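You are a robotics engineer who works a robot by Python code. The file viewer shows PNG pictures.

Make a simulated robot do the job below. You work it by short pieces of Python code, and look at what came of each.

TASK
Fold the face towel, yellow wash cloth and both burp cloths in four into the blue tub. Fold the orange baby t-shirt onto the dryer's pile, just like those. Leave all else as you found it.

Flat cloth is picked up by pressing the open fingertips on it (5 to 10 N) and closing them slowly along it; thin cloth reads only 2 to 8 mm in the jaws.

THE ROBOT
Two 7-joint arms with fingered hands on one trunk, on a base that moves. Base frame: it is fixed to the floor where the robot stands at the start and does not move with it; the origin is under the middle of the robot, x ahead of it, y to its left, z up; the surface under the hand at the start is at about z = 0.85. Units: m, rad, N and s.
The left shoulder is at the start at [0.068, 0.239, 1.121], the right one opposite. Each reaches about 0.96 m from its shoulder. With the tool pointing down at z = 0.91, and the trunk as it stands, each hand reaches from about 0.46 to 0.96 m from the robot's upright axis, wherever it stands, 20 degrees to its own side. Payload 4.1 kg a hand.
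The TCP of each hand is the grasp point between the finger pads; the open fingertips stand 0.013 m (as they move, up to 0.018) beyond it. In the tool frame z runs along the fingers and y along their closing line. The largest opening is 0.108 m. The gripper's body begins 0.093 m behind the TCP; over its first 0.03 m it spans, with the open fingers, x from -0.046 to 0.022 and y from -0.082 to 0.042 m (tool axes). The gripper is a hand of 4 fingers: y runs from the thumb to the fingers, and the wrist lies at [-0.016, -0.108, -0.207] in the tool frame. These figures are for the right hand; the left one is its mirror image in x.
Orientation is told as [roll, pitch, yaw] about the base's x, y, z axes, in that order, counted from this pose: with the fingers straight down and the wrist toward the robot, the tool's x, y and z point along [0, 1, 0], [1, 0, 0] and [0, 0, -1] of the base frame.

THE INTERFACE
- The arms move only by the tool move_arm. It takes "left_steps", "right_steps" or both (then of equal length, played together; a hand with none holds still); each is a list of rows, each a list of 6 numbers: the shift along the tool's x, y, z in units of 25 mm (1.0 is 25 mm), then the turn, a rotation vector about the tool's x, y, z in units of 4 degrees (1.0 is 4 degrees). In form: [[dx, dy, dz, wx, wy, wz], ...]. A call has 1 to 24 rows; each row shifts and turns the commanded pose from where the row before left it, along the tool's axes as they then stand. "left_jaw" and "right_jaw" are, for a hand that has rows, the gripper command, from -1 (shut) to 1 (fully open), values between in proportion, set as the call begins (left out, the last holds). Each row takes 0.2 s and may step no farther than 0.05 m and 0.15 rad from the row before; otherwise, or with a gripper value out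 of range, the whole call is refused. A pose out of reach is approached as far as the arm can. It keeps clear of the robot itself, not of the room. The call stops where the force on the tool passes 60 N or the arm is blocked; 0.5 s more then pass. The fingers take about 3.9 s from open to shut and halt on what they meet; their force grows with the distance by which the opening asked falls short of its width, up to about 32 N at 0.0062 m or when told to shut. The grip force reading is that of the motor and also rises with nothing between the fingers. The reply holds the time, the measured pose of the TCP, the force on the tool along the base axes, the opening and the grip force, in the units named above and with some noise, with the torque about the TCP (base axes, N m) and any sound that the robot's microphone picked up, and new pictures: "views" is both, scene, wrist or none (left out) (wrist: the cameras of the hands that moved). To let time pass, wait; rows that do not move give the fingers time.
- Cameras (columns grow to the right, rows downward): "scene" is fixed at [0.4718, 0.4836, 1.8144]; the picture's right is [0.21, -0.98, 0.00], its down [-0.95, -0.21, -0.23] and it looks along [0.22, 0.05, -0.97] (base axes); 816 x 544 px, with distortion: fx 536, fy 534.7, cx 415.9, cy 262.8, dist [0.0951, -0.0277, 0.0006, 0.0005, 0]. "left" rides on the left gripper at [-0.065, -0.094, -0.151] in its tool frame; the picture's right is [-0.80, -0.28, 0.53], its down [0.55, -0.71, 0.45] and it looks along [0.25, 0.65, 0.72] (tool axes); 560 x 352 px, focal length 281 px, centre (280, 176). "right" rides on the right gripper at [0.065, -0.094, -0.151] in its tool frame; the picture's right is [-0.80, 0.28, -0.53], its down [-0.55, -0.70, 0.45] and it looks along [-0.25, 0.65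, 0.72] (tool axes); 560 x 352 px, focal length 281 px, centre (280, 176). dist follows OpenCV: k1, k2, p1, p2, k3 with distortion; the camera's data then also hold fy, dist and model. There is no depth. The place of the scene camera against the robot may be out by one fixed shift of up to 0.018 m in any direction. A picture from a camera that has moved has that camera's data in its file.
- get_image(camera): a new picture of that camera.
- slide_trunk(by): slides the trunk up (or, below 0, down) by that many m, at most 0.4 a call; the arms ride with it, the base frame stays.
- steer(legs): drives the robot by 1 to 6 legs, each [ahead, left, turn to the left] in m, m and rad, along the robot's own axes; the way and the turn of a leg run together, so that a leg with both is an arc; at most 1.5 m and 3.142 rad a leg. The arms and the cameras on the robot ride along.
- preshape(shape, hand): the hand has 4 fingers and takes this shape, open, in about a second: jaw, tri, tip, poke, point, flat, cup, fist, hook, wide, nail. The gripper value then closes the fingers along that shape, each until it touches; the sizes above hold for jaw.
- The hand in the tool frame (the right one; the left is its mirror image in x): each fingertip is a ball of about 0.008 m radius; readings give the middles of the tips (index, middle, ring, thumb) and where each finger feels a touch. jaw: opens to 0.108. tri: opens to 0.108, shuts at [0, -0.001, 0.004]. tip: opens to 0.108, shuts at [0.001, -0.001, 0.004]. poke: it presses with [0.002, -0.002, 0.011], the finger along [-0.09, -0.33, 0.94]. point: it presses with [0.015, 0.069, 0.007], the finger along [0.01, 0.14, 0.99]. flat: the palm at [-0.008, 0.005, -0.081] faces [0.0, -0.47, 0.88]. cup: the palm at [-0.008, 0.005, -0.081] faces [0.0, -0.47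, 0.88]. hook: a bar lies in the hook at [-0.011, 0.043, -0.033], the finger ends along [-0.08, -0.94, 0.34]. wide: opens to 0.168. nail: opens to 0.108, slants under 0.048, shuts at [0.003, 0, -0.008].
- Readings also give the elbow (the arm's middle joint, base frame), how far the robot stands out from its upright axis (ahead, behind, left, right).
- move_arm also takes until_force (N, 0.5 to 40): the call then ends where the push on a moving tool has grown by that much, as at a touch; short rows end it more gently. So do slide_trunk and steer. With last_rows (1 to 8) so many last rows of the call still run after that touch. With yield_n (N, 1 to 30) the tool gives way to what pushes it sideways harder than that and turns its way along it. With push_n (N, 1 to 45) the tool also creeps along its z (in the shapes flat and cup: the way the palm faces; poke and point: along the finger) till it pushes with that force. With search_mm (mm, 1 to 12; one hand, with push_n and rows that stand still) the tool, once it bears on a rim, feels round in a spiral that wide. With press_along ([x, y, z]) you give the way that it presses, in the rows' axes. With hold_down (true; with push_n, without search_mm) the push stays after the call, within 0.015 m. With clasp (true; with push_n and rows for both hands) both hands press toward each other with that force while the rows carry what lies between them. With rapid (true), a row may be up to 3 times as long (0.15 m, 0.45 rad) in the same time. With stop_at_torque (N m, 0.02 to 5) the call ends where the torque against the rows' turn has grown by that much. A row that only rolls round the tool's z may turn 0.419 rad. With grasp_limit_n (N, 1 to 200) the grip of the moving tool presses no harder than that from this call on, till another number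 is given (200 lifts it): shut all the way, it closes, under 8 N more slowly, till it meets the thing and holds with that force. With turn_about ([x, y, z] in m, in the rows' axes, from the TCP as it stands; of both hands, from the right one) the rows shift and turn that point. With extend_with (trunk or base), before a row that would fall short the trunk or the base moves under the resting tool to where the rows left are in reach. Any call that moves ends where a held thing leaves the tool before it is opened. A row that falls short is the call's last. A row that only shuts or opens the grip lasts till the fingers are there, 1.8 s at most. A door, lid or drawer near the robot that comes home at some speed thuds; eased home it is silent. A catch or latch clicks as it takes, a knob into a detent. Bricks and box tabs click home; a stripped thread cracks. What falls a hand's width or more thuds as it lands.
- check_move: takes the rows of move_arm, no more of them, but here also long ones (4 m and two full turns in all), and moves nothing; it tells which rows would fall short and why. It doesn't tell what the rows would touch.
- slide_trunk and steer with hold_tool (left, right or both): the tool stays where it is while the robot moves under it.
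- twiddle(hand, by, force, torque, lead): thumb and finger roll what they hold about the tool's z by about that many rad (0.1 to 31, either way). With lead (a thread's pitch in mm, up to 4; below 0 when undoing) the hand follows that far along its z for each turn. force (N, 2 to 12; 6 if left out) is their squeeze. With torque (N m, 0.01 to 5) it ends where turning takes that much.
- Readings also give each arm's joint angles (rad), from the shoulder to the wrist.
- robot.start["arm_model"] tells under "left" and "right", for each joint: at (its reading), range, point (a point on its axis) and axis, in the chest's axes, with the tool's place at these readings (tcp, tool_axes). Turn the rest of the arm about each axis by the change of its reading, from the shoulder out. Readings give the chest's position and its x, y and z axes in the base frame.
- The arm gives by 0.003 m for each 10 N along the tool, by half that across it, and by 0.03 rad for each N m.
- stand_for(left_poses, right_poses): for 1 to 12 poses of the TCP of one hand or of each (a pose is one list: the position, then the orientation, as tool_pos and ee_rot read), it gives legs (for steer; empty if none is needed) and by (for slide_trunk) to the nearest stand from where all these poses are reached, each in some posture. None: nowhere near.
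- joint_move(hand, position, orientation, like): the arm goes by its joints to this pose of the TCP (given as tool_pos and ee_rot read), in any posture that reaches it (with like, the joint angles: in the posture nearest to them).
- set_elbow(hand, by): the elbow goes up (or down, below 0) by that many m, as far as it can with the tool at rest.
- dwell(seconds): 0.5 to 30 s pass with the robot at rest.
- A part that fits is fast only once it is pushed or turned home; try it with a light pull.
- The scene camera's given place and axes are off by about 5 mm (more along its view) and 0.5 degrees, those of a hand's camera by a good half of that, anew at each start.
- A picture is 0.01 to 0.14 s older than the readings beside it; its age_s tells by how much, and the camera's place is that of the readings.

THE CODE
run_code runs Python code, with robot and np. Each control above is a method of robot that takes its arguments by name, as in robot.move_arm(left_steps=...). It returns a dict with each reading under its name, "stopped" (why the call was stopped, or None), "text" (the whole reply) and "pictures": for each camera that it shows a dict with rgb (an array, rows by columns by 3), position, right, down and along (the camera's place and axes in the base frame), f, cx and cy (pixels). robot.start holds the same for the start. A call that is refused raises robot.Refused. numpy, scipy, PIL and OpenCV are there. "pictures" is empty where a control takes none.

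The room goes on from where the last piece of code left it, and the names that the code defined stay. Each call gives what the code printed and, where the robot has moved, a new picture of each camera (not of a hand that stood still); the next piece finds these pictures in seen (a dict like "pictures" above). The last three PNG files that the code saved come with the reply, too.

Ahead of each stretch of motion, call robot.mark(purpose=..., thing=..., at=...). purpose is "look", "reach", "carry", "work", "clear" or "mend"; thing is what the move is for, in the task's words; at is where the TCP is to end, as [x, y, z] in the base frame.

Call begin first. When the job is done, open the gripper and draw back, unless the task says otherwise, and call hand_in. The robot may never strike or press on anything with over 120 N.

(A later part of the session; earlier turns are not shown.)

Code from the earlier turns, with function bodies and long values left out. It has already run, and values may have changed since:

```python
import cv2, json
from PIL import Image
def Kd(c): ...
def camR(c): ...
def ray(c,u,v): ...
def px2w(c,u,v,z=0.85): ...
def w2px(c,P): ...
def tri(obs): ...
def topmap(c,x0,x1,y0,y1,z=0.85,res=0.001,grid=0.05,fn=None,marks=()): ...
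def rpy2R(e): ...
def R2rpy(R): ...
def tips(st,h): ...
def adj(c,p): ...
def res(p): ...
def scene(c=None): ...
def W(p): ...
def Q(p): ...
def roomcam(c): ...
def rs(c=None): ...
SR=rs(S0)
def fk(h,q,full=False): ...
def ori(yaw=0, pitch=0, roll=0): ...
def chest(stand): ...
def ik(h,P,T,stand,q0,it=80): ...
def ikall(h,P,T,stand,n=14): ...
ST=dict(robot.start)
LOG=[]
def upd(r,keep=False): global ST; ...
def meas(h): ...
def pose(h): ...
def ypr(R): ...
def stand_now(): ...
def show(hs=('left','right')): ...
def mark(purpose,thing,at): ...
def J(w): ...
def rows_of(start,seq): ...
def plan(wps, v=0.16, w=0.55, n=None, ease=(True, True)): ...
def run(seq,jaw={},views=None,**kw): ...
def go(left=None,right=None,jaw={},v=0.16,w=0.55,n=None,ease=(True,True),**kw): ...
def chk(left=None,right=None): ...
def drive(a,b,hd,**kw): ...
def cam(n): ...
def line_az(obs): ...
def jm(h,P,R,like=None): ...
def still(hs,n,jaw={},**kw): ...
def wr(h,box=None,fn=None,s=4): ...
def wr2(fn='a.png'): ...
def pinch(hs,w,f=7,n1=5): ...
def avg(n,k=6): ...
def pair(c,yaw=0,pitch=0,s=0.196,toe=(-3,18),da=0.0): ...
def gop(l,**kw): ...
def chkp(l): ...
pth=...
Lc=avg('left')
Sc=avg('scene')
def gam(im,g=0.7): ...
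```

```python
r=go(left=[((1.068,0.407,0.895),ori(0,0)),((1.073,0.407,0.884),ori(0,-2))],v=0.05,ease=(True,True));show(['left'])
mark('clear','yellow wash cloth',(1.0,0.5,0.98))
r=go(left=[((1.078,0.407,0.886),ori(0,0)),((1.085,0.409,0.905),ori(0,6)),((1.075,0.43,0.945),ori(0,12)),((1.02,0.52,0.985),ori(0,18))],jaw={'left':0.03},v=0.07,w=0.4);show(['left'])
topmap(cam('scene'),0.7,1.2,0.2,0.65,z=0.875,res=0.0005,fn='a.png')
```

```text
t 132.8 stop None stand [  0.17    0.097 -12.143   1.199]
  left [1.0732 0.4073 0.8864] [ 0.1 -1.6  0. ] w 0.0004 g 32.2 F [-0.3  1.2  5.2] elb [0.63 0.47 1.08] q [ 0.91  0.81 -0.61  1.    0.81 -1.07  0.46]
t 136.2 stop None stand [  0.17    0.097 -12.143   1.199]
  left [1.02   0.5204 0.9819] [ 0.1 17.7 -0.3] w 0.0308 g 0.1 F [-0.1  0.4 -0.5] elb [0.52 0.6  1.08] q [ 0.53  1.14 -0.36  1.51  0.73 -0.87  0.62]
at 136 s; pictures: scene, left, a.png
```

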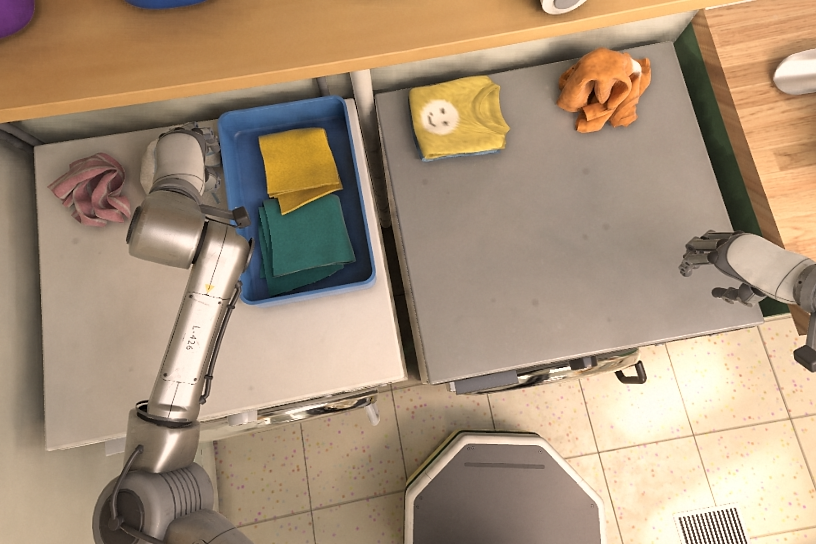

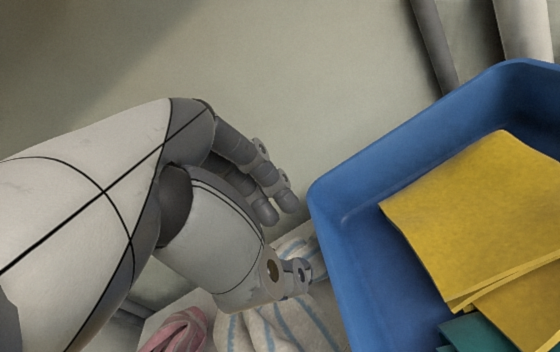

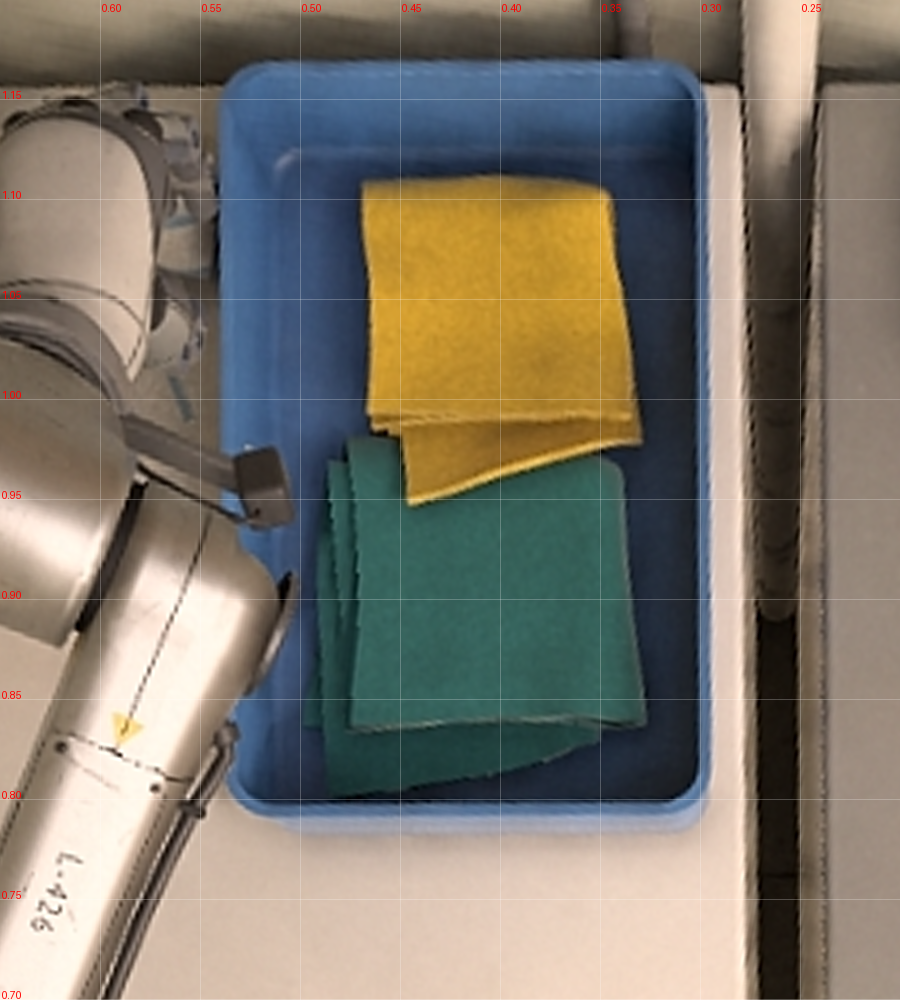

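```python
for t in LOG:
    if 'clock: 117.9' in t or 'clock: 132.8' in t or 'clock: 136' in t: print([l for l in t.split('\n') if not l.startswith('right') and not l.startswith('chest')],'\n')
Lc=avg('left')
Image.fromarray(Lc['rgb']).crop((340,100,560,352)).resize((880,1008),Image.LANCZOS).save('a.png')
topmap(SR,0.95,1.2,0.52,0.9,z=0.865,res=0.00025,fn='b.png')
```

```text
['clock: 117.9', 'left_tool_pos: [0.7934, 0.3687, 0.8673]', 'left_ee_rot: [0.0, -0.003, -1.138]', 'left_ft_force: [0.9, 1.1, 4.9]', 'left_mean force: [0.31, 1.56, 4.66]', 'left_wrist_torque: [-0.13, 0.0, 0.07]', 'left_width: 0.0515', 'left_grip_force: 3.9', 'left_shape: jaw', 'left_fingertips: [[-0.008, 0.0325, 0.0037], [0.0096, 0.0347, 0.0047], [0.0276, 0.0371, 0.0011], [0.0028, -0.0292, 0.0031]]', 'left_joint angles: [1.051, 0.675, -0.977, 1.482, 1.506, -1.042, -0.483]', 'left_elbow: [0.449, 0.625, 1.085]', "left joints allow a turn about the tool's z of: [1.047, -3.491]", 'trunk travel left (down, up): [-0.705, 0.235]', 'robot x, y, heading: [0.1186, 0.1553, 0.186]', 'stands out: [0.76, 0.29, 0.47, 0.63]', 'stops so far: 1'] 

['clock: 132.8', 'left_tool_pos: [0.8315, 0.7913, 0.8864]', 'left_ee_rot: [0.0, 0.028, 0.4]', 'left_ft_force: [-0.7, 1.0, 5.2]', 'left_wrist_torque: [0.0, 0.08, 0.06]', 'left_width: 0.0004', 'left_grip_force: 32.2', 'left_shape: jaw', 'left_fingertips: [[-0.0101, 0.0108, 0.0057], [0.0097, 0.0088, 0.0051], [0.0282, 0.0028, 0.0003], [-0.0015, -0.0087, 0.0023]]', 'left_joint angles: [0.911, 0.806, -0.606, 1.005, 0.81, -1.068, 0.459]', 'left_elbow: [0.398, 0.675, 1.076]', "left joints allow a turn about the tool's z of: [0.524, -1.047]", 'trunk travel left (down, up): [-0.706, 0.234]', 'robot x, y, heading: [0.1186, 0.1553, 0.186]', 'stands out: [0.88, 0.29, 0.54, 0.62]', 'stops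 so far: 1'] 

['clock: 136.2', 'left_tool_pos: [0.7386, 0.875, 0.9819]', 'left_ee_rot: [-0.005, -0.309, 0.4]', 'left_ft_force: [-0.2, 0.3, -0.5]', 'left_wrist_torque: [-0.04, -0.13, -0.02]', 'left_width: 0.0308', 'left_grip_force: 0.1', 'left_shape: jaw', 'left_fingertips: [[-0.0085, 0.0229, 0.0038], [0.0099, 0.0234, 0.0043], [0.0266, 0.0235, -0.0001], [0.0006, -0.024, 0.0033]]', 'left_joint angles: [0.534, 1.138, -0.365, 1.51, 0.728, -0.874, 0.616]', 'left_elbow: [0.246, 0.759, 1.081]', "left joints allow a turn about the tool's z of: [1.396, -2.269]", 'trunk travel left (down, up): [-0.706, 0.234]', 'robot x, y, heading: [0.1186, 0.1553, 0.186]', 'stands out: [0.8, 0.29, 0.64, 0.62]', 'stops so far: 1']
at 136 s; pictures: a.png, b.png
```

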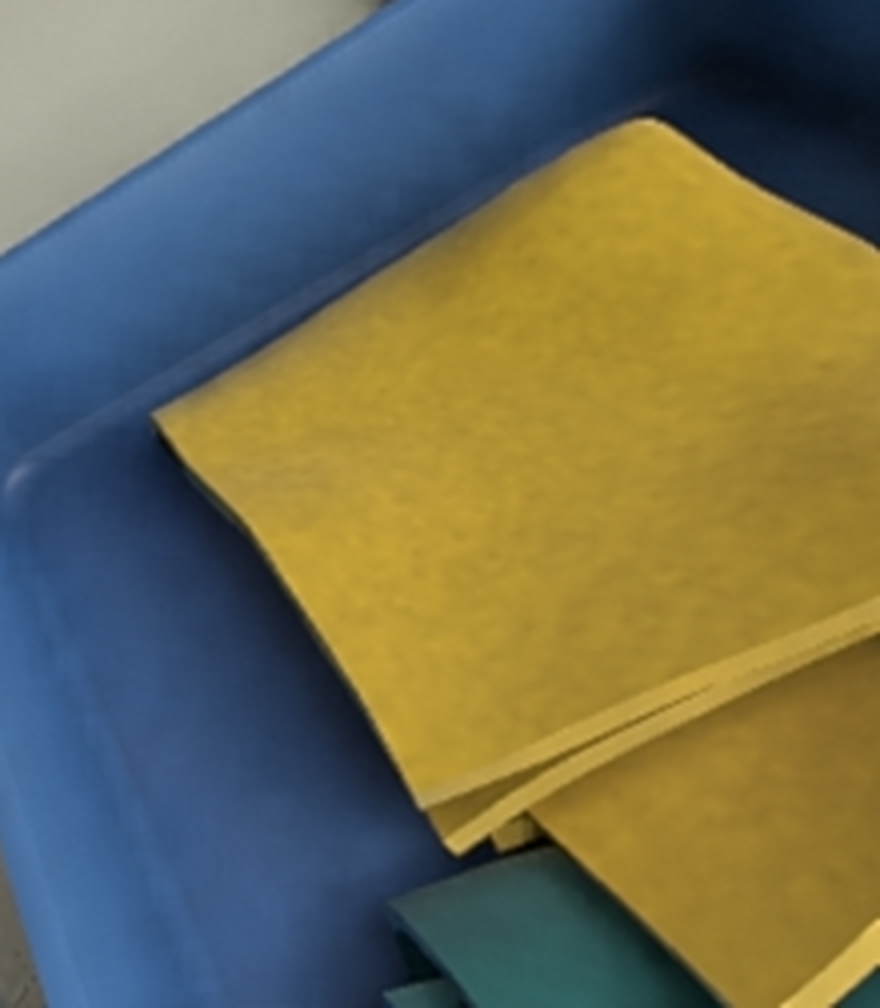

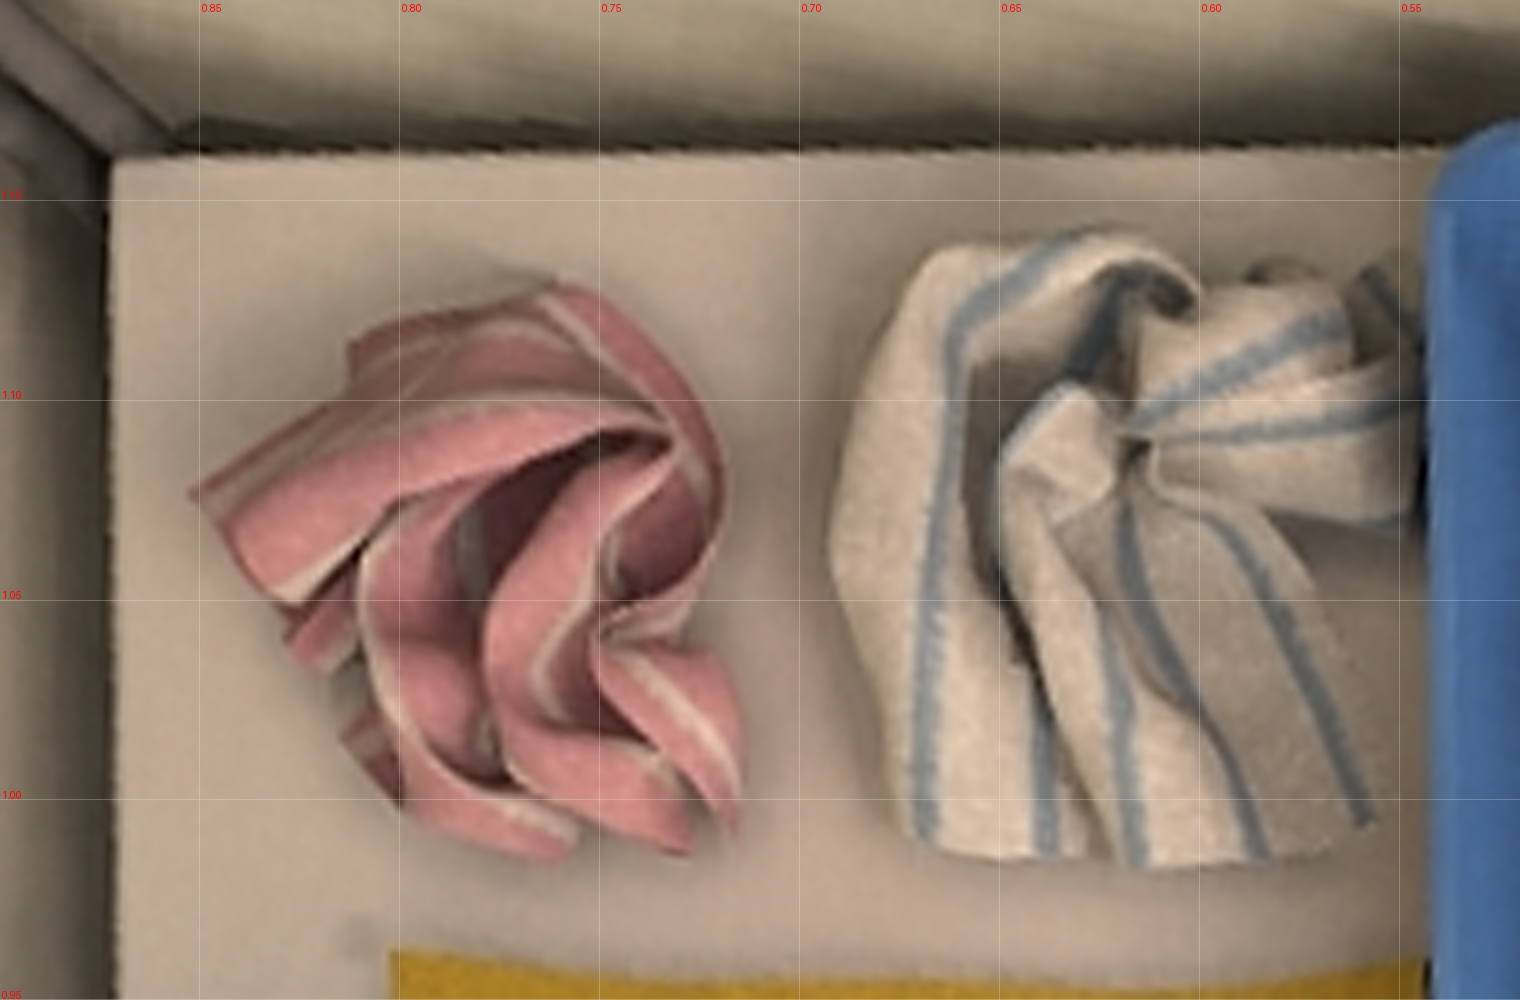

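```python
Pc=np.array([1.026,0.587,0.866])
chk(left=[((1.02,0.58,0.93),ori(12,4)),(Pc,ori(14))])
mark('reach','blue-striped burp cloth',Pc)
r=go(left=[((1.018,0.565,0.965),ori(8,10)),((1.02,0.585,0.915),ori(14,0))],jaw={'left':0.05},v=0.1);show(['left'])
Lc=avg('left')
topmap(Lc,0.93,1.18,0.5,0.8,z=0.856,res=0.00025,fn='b.png',marks=[Q(p) for p in tips(ST,'left')])
```

```text
every row is in reach
left fingertips at the last pose, as now bent (base frame): [[0.742, 0.946, 0.863], [0.731, 0.961, 0.863], [0.721, 0.975, 0.867], [0.699, 0.926, 0.863]]
t 138.1 stop None stand [  0.17    0.097 -12.143   1.199]
  left [1.0206 0.5852 0.9157] [13.9  0.1  0.1] w 0.0476 g 0.1 F [1.  0.4 0.7] elb [0.57 0.57 1.09] q [ 0.71  1.06 -0.47  1.14  0.84 -1.08  0.56]
at 138 s; pictures: scene, left, b.png
```

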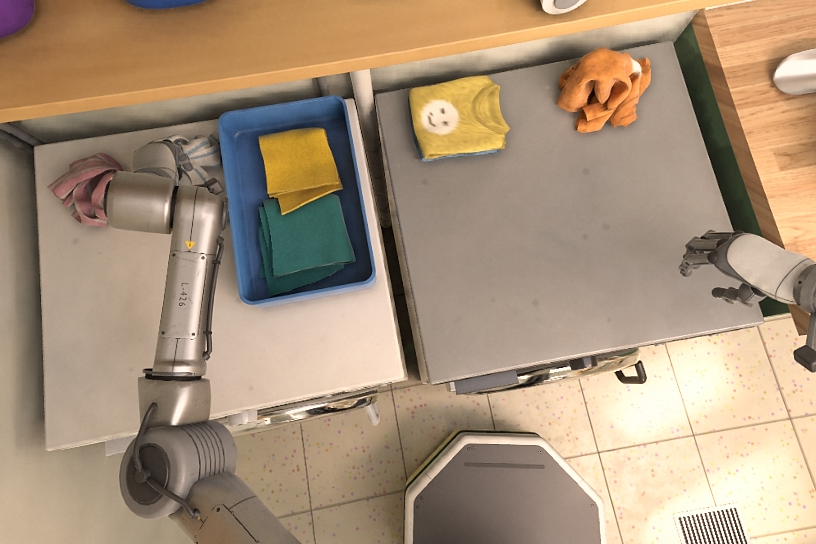

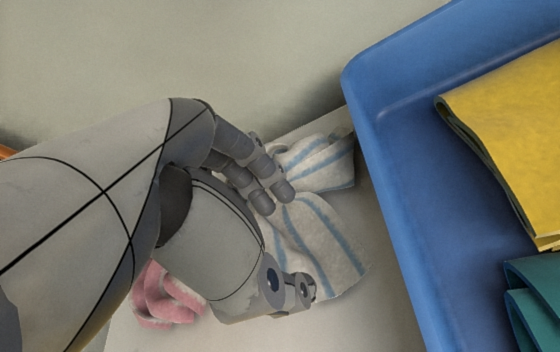

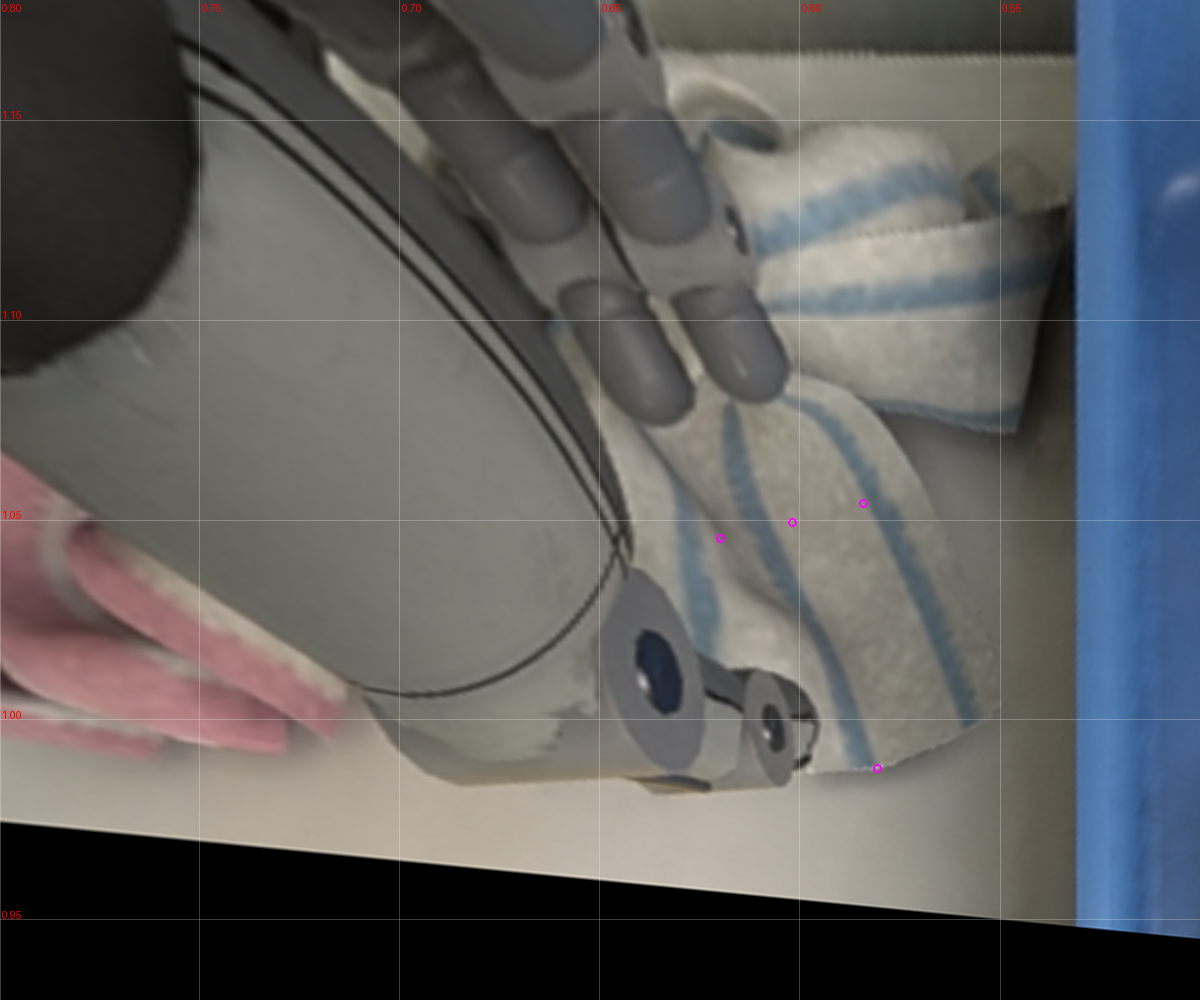

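```python
Pc=np.array([1.034,0.579,0.866])
mark('reach','blue-striped burp cloth',Pc)
r=go(left=[(Pc+[-0.003,0.001,0.02],ori(14)),(Pc,ori(14))],v=0.07);show(['left'])
pinch(['left'],0.05);wr('left',(180,100,420,330),'a.png',4)
```

```text
t 139.5 stop None stand [  0.17    0.097 -12.143   1.199]
  left [1.0342 0.579  0.8655] [13.9  0.1  0.1] w 0.0476 g 0.0 F [0.3 0.9 1. ] elb [0.58 0.54 1.07] q [ 0.73  0.98 -0.5   1.    0.81 -0.98  0.53]
t 140.8 stop None stand [  0.17    0.097 -12.143   1.199]
  left [1.0343 0.579  0.8634] [13.9  0.2  0.1] w 0.0499 g 0.2 F [0.2 1.4 6.8] elb [0.58 0.54 1.07] q [ 0.73  0.97 -0.51  0.99  0.81 -0.98  0.52]
t 145.5 stop None stand [  0.17    0.097 -12.143   1.199]
  left [1.0345 0.5788 0.8644] [13.9  0.3  0.1] w 0.0 g 31.6 F [1.3 0.8 6.7] elb [0.58 0.54 1.07] q [ 0.73  0.97 -0.5   0.99  0.81 -0.98  0.52]
[[[-0.0086, 0.0012, 0.0042], [0.0084, 0.0012, 0.0053], [0.0271, 0.0005, 0.0002], [-0.0012, -0.0098, 0.0045]]]
at 146 s; pictures: scene, left, a.png
```

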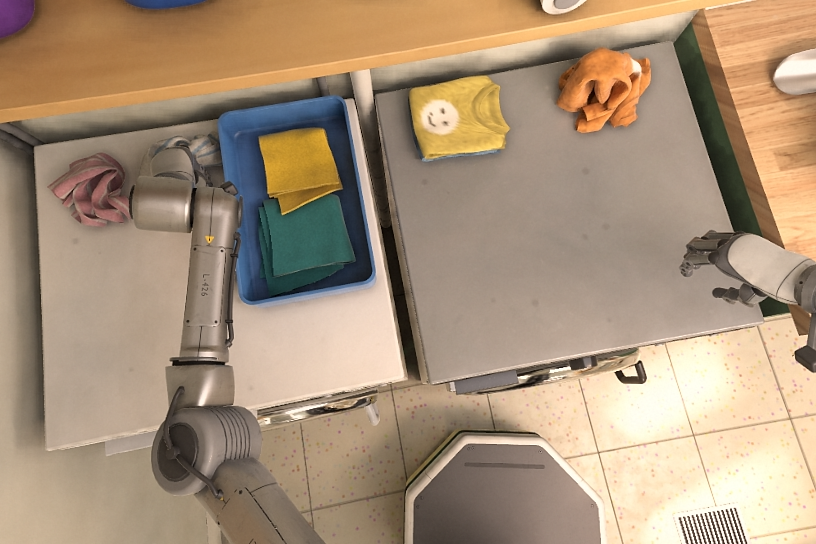

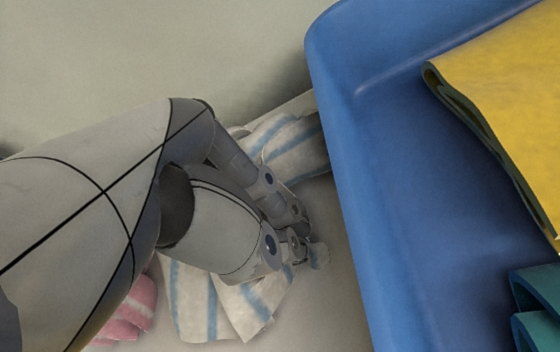

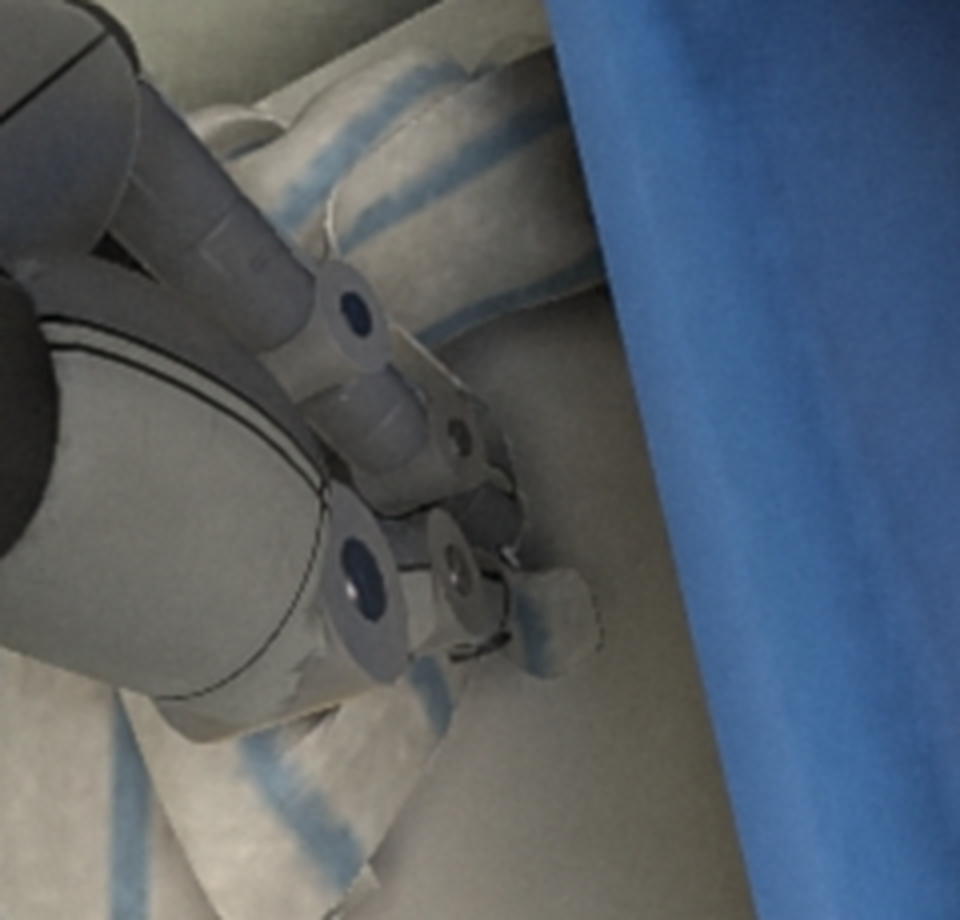

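```python
pth=[((1.02,0.59,0.895),ori(12)),((0.93,0.615,0.96),ori(8,5)),((0.82,0.61,1.07),ori(0,15)),((0.74,0.56,1.2),ori(-10,25))]
chk(left=pth)
mark('carry','blue-striped burp cloth',pth[-1][0])
r=go(left=pth,v=0.15);show(['left']);print(ST['left_fingertips'])
```

```text
every row is in reach
left fingertips at the last pose, as now bent (base frame): [[0.47, 0.795, 1.197], [0.466, 0.812, 1.196], [0.46, 0.829, 1.201], [0.458, 0.8, 1.192]]
t 149.4 stop None stand [  0.17    0.097 -12.143   1.199]
  left [0.7404 0.5601 1.1996] [-9.6 24.8 -0.2] w 0.0 g 31.7 F [ 1.   1.4 -0.4] elb [0.29 0.7  1.14] q [-0.45  1.32  0.98  2.26  1.29 -1.13  0.47]
[[-0.0092, 0.002, 0.0044], [0.0084, 0.0012, 0.0053], [0.0271, 0.0005, 0.0002], [-0.0008, -0.009, 0.0044]]
at 149 s; pictures: scene, left
```

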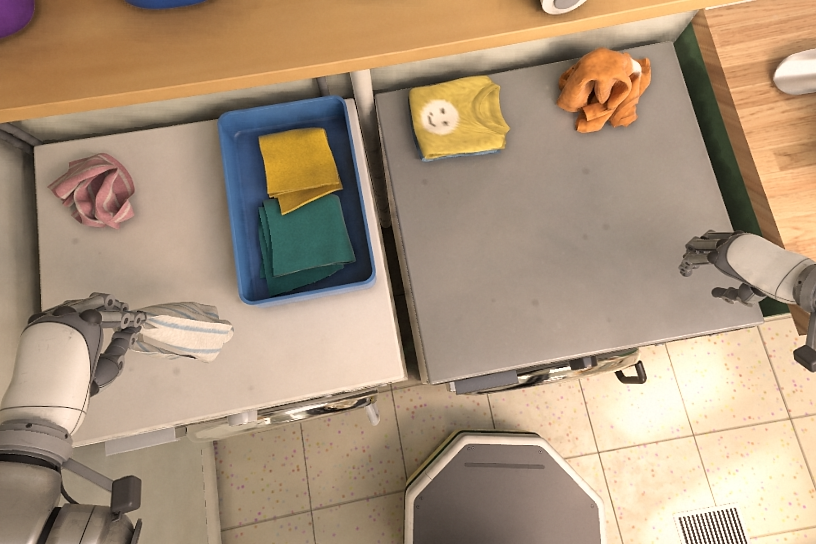

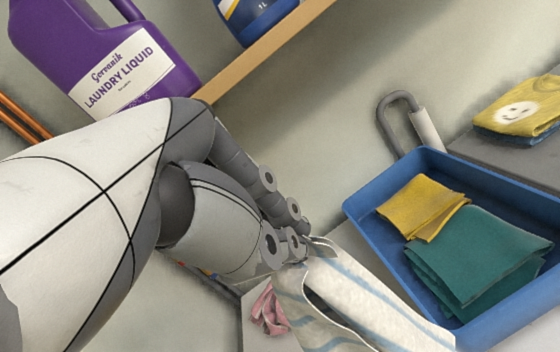

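```python
Sc=cam('scene');r_=ray(Sc,234,327);o_=Sc['position'];t_=((np.array([0.74,0.56])-o_[:2])@r_[:2])/(r_[:2]@r_[:2]);print('bottom',o_+t_*r_)
L=[((0.72,0.38,1.215),ori(-20,22)),((0.77,0.12,1.22),ori(-25,15))]
Rr=[((0.70,-0.16,1.0),ori(20,0,40)),((0.74,-0.08,1.0),ori(0,0,80))]
chk(left=L,right=Rr)
mark('reach','blue-striped burp cloth',(0.77,0.08,0.98))
r=go(left=L,right=Rr,jaw={'right':0.07},v=0.16,w=0.6);show()
```

```text
bottom [0.7576 0.5505 0.879 ]
every row is in reach
left fingertips at the last pose, as now bent (base frame): [[0.665, 0.399, 1.217], [0.665, 0.417, 1.215], [0.665, 0.435, 1.22], [0.655, 0.408, 1.214]]
right fingertips at the last pose, as now bent (base frame): [[0.734, 0.227, 1.008], [0.736, 0.224, 0.99], [0.739, 0.218, 0.973], [0.688, 0.205, 0.998]]
  off left [-0.0451  0.3548 -0.0112]
  off right [-0.0511 -0.1021 -0.0004]
STOPPED stopped in row 5 (left hand): the arm was blocked (forearm on something outside); the commanded pose is now the measured one
t 154.3 stop stopped in row 5 (left hand): the arm was blocked (forearm on something outside); the commanded pose is now the measured one stand [  0.17    0.097 -12.143   1.198]
  left [0.7249 0.4748 1.2088] [-14.4  23.4   0.1] w 0.0 g 32.3 F [-0.3  2.2  0.8] elb [0.32 0.7  1.16] q [-0.35  1.39  0.91  2.41  1.29 -1.2   0.64]
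  right [ 0.6889 -0.1821  0.9996] [25.4  1.  19.6] w 0.0698 g 0.1 F [-0.4 -1.8  0.8] elb [ 0.34 -0.5   1.16] q [ 0.91  1.23 -0.85  2.19  1.44 -0.91  0.58]
at 154 s; pictures: scene, right, left
```

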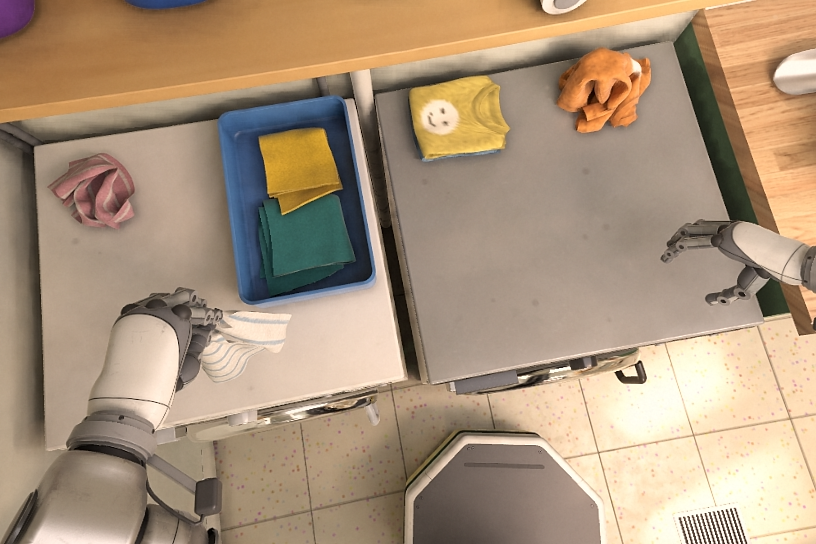

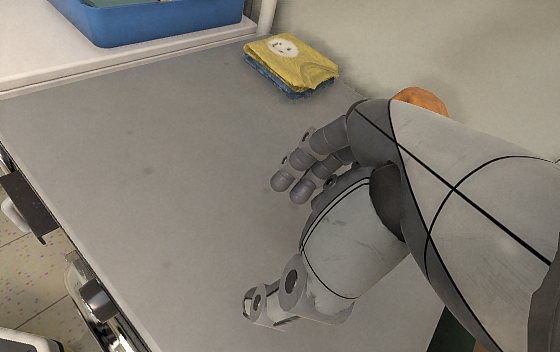

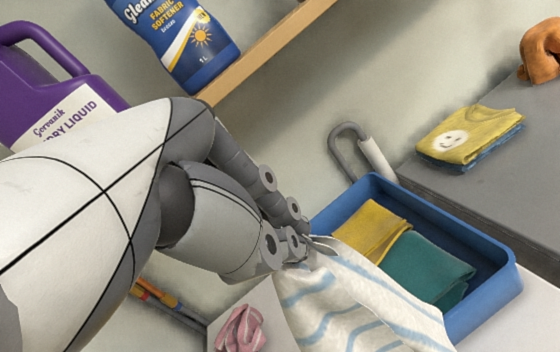

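```python
print([l for l in LOG[-1].split('\n') if 'leant' in l or 'sound' in l or 'stop' in l])
print([l for t in LOG for l in t.split('\n') if 'leant' in l or 'sound' in l or 'heard' in l])
mark('mend','blue-striped burp cloth',(0.72,0.39,1.21))
r=drive(0.165,0.01,-12);show()
print([l for l in r['text'].split('\n') if 'leant' in l or 'sound' in l or 'stop' in l])
```

```text
['the left forearm leant on something, up to 31 N', 'stops so far: 2', 'stopped in row 5 (left hand): the arm was blocked (forearm on something outside); the commanded pose is now the measured one']
['the left forearm leant on something, up to 23 N', 'the left forearm leant on something, up to 31 N']
t 156.2 stop None stand [  0.162   0.016 -11.742   1.198]
  left [0.7198 0.3894 1.2088] [-14.3  23.4   0.1] w 0.0 g 31.8 F [-0.4  1.3  0.2] elb [0.32 0.61 1.16] q [-0.35  1.39  0.91  2.41  1.29 -1.2   0.64]
  right [ 0.6852 -0.2676  0.9998] [25.5  1.  19.6] w 0.0698 g 0.0 F [-0.6 -0.7  1. ] elb [ 0.34 -0.59  1.16] q [ 0.91  1.23 -0.85  2.19  1.44 -0.91  0.58]
['stops so far: 2']
at 156 s; pictures: scene, right, left
```

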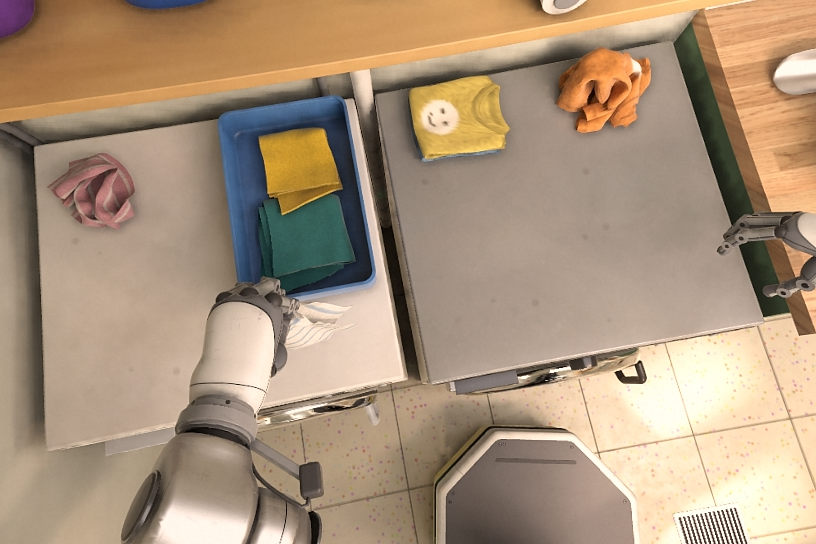

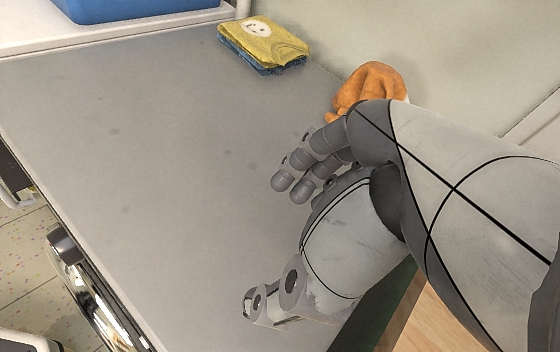

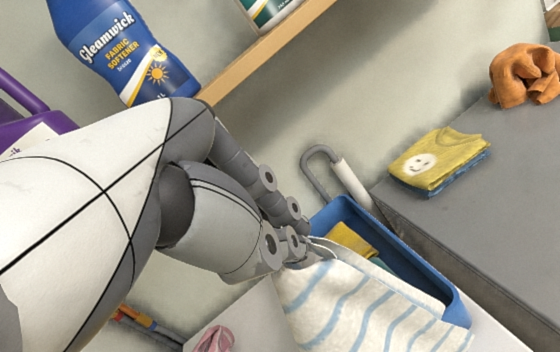

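```python
L=[((0.75,0.26,1.215),ori(-22,20)),((0.77,0.12,1.22),ori(-25,15))]
Rr=[((0.71,-0.19,1.02),ori(40,0,50)),((0.72,-0.12,1.03),ori(48,0,88))]
chk(left=L,right=Rr)
mark('look','what stands at the left wall',Rr[-1][0])
r=go(left=L,right=Rr,v=0.14,w=0.6);show()
Rw=cam('right');Image.fromarray(Rw['rgb']).resize((1400,880),Image.LANCZOS).save('a.png')
```

```text
every row is in reach
left fingertips at the last pose, as now bent (base frame): [[0.666, 0.399, 1.217], [0.666, 0.418, 1.215], [0.665, 0.436, 1.22], [0.655, 0.408, 1.214]]
right fingertips at the last pose, as now bent (base frame): [[0.72, 0.209, 1.039], [0.721, 0.209, 1.02], [0.726, 0.208, 1.002], [0.694, 0.128, 1.025]]
t 162.4 stop None stand [  0.162   0.016 -11.742   1.198]
  left [0.7695 0.1202 1.2203] [-24.8  15.1   0.1] w 0.0 g 32.4 F [-0.  -0.1 -0.9] elb [0.42 0.47 1.46] q [-0.39  2.37  0.61  2.32  1.19 -0.61  1.38]
  right [ 0.7201 -0.1202  1.0301] [48.  -0.1 88.1] w 0.0698 g 0.1 F [ 0.5 -1.5  0.7] elb [ 0.47 -0.45  1.04] q [ 0.93  0.6  -0.67  1.3   2.5  -1.36  0.18]
at 163 s; pictures: scene, right, left, a.png
```

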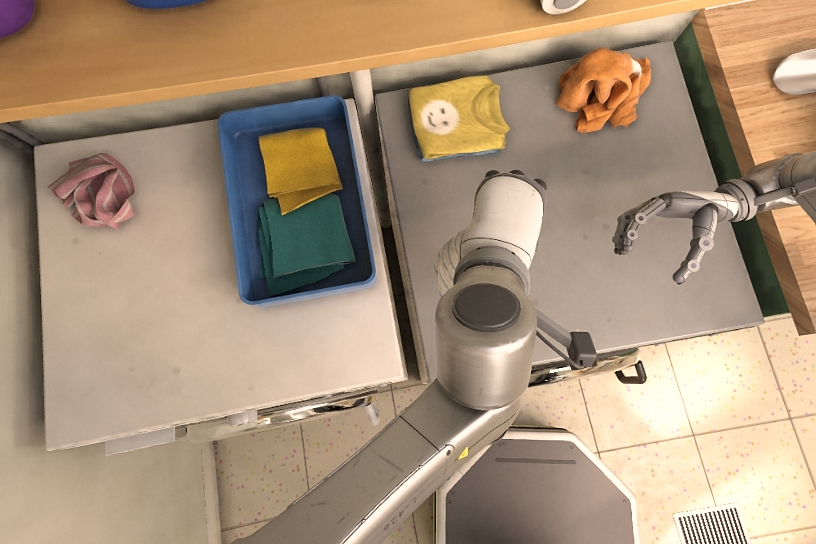

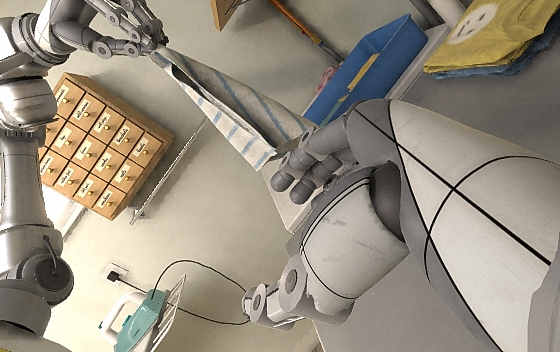

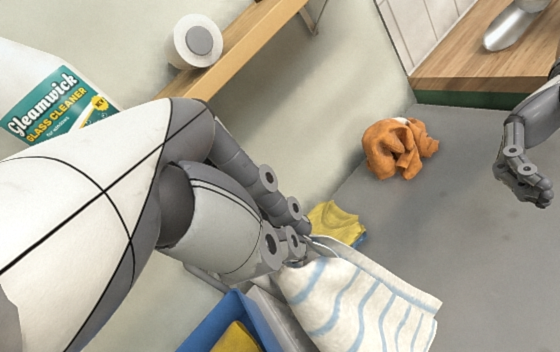

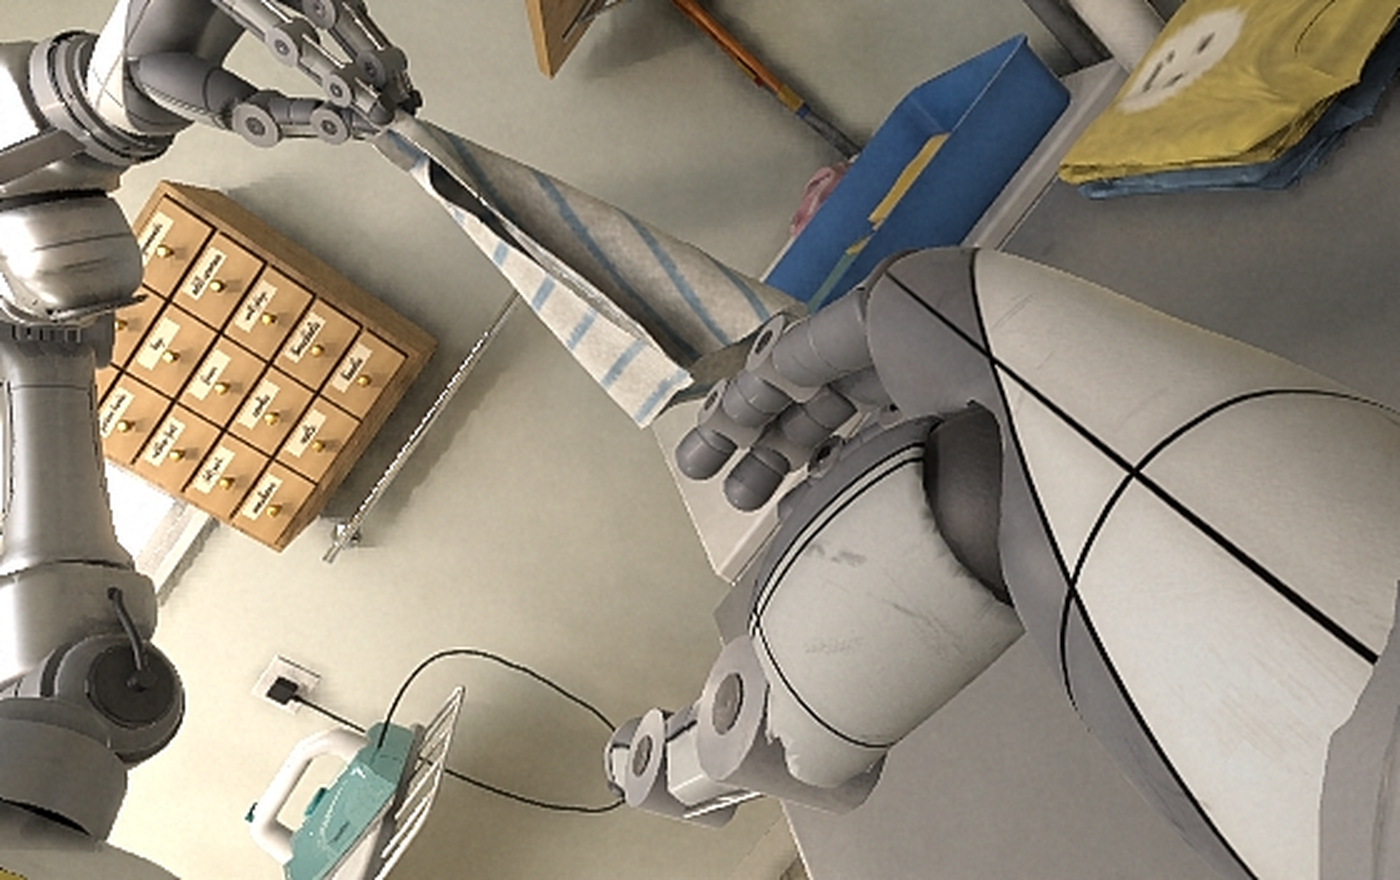

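```python
def onb(c,u,v,b):
    r=ray(c,u,v);o=c['position'];return o+r*(b-o[1])/r[1]
for nm,p,b in [('cab front bottom far',(407,355),0.79),('cab front bottom near',(280,548),0.79),('cab top far',(162,185),0.79),('cab wall bottom far',(437,343),0.925),('rail near',(330,560),0.87),('rail far',(515,298),0.87),('socket',(288,685),0.925),('iron rest',(460,690),0.7),('iron rest',(460,690),0.5),('iron top',(255,820),0.6),('shelf corner',(550,75),0.88)]:
    print(nm,onb(Rw,p[0]/2.5,p[1]/2.5,b))
def level(c,hd,el=0,f=450,size=(1000,800)):
    # re-render a picture upright, looking along heading hd
    al=np.array([np.cos(np.radians(hd))*np.cos(np.radians(el)),np.sin(np.radians(hd))*np.cos(np.radians(el)),np.sin(np.radians(el))]);rt=np.cross(al,[0,0,1]);rt/=np.linalg.norm(rt);dn=np.cross(al,rt)
    u,v=np.meshgrid(np.arange(size[0]),np.arange(size[1]))
    P=c['position']+al+rt*((u-size[0]/2)/f)[...,None]+dn*((v-size[1]/2)/f)[...,None]
    p=w2px(c,P).astype(np.float32).reshape(size[1],size[0],2)
    return dict(rgb=cv2.remap(c['rgb'],p[...,0],p[...,1],cv2.INTER_CUBIC),position=c['position'],right=rt,down=dn,along=al,f=f,cx=size[0]/2,cy=size[1]/2)
Rw=avg('right');Lw=avg('left')
RL=level(Rw,92,-5,900,(1000,1100));Image.fromarray(RL['rgb']).save('a.png')
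Image.fromarray(Lw['rgb']).crop((240,200,480,352)).resize((1200,760),Image.LANCZOS).save('b.png')
```

```text
cab front bottom far [0.5133 0.79   1.2239]
cab front bottom near [0.1581 0.79   1.2139]
cab top far [0.521  0.79   1.5886]
cab wall bottom far [0.5259 0.925  1.2122]
rail near [0.1365 0.87   1.1489]
rail far [0.6665 0.87   1.1515]
socket [-0.1374  0.925   1.0859]
iron rest [0.1488 0.7    0.8803]
iron rest [0.2743 0.5    0.925 ]
iron top [-0.0942  0.6     1.0214]
shelf corner [0.9668 0.88   1.2952]
at 166 s; pictures: a.png, b.png
```

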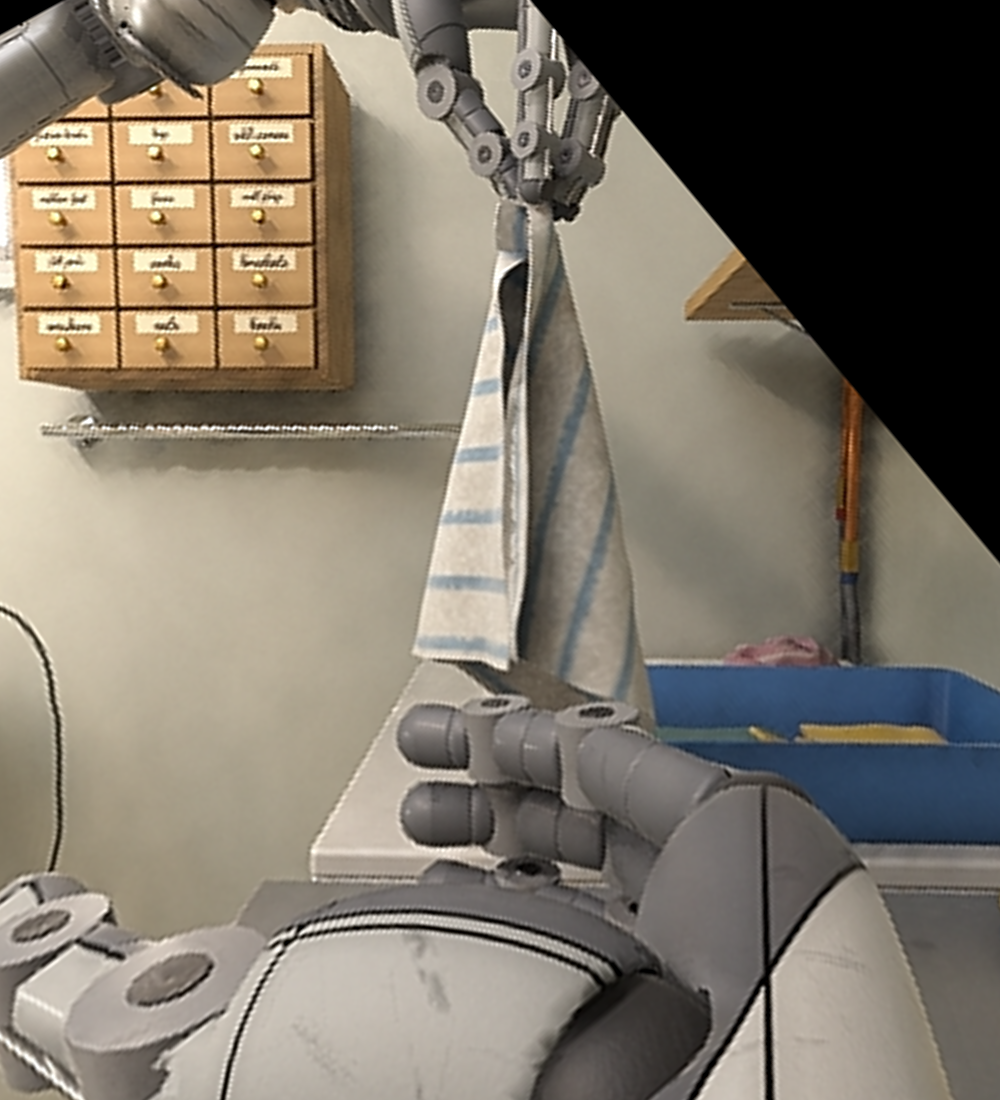

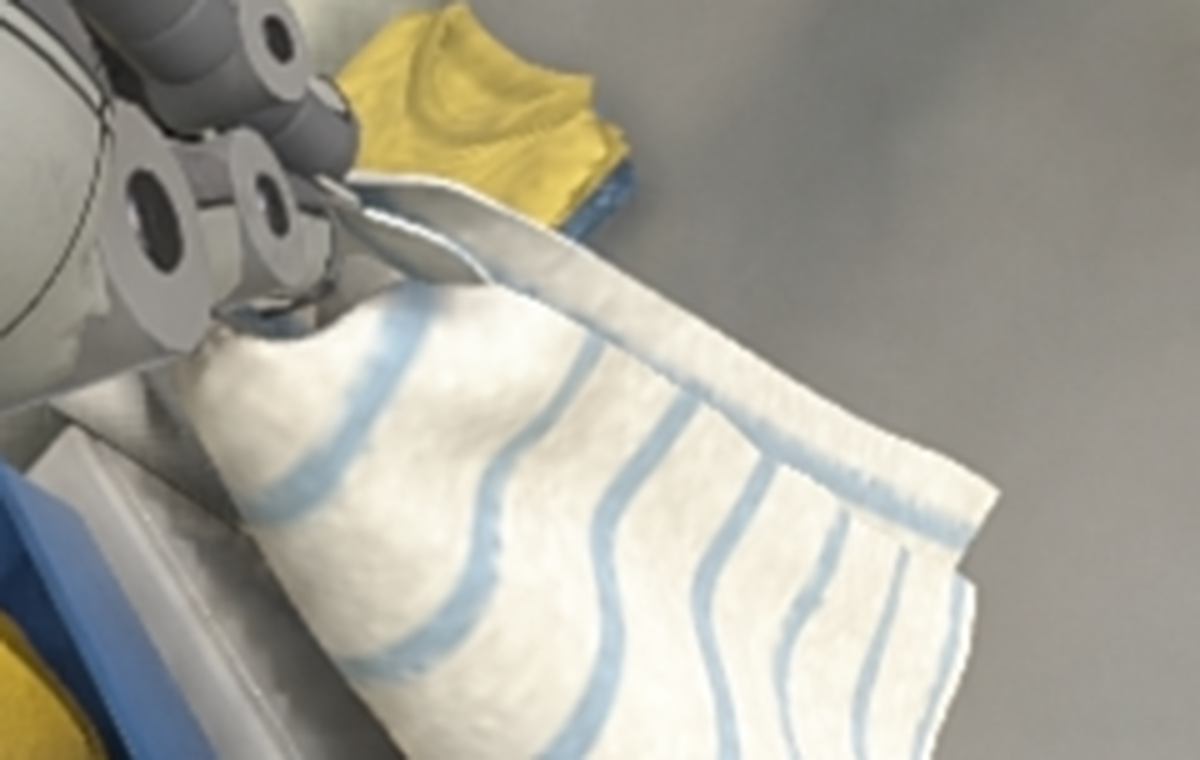

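```python
Image.fromarray(Rw['rgb']).crop((220,110,330,200)).resize((1100,900),Image.LANCZOS).save('a.png')
for nm,p in [('B',(439.5,298)),('D',(430.5,313.5))]:
    print(nm,tri([(Lw,*p),(RL,512,667)]),tri([(Lw,*p),(RL,517,655)]))
    o=Lw['position'];r_=ray(Lw,*p);print([ (np.round(o+r_*t,3),np.round(w2px(RL,o+r_*t)[0])) for t in (0.33,0.36,0.39,0.42)])
Sc=avg('scene');gam(Image.fromarray(Sc['rgb']).crop((420,200,520,320)).resize((800,960),Image.LANCZOS),1.3).save('b.png')
```

```text
B (array([0.7592, 0.0668, 1.0219]), [0.0027490020273483874, 0.0027490020273484047]) (array([0.7595, 0.0674, 1.0259]), [0.004572880255709307, 0.004572880255709278])
[(array([0.749, 0.069, 1.039]), array([481., 626.])), (array([0.76 , 0.065, 1.012]), array([509., 696.])), (array([0.772, 0.061, 0.984]), array([537., 766.])), (array([0.783, 0.057, 0.957]), array([565., 838.]))]
D (array([0.7588, 0.0845, 1.018 ]), [0.0027801008355373157, 0.002780100835537292]) (array([0.7591, 0.0849, 1.0223]), [0.004693278986234565, 0.00469327898623439])
[(array([0.748, 0.086, 1.037]), array([481., 625.])), (array([0.759, 0.083, 1.009]), array([507., 691.])), (array([0.771, 0.081, 0.981]), array([534., 758.])), (array([0.782, 0.078, 0.953]), array([560., 825.]))]
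at 166 s; pictures: a.png, b.png
```

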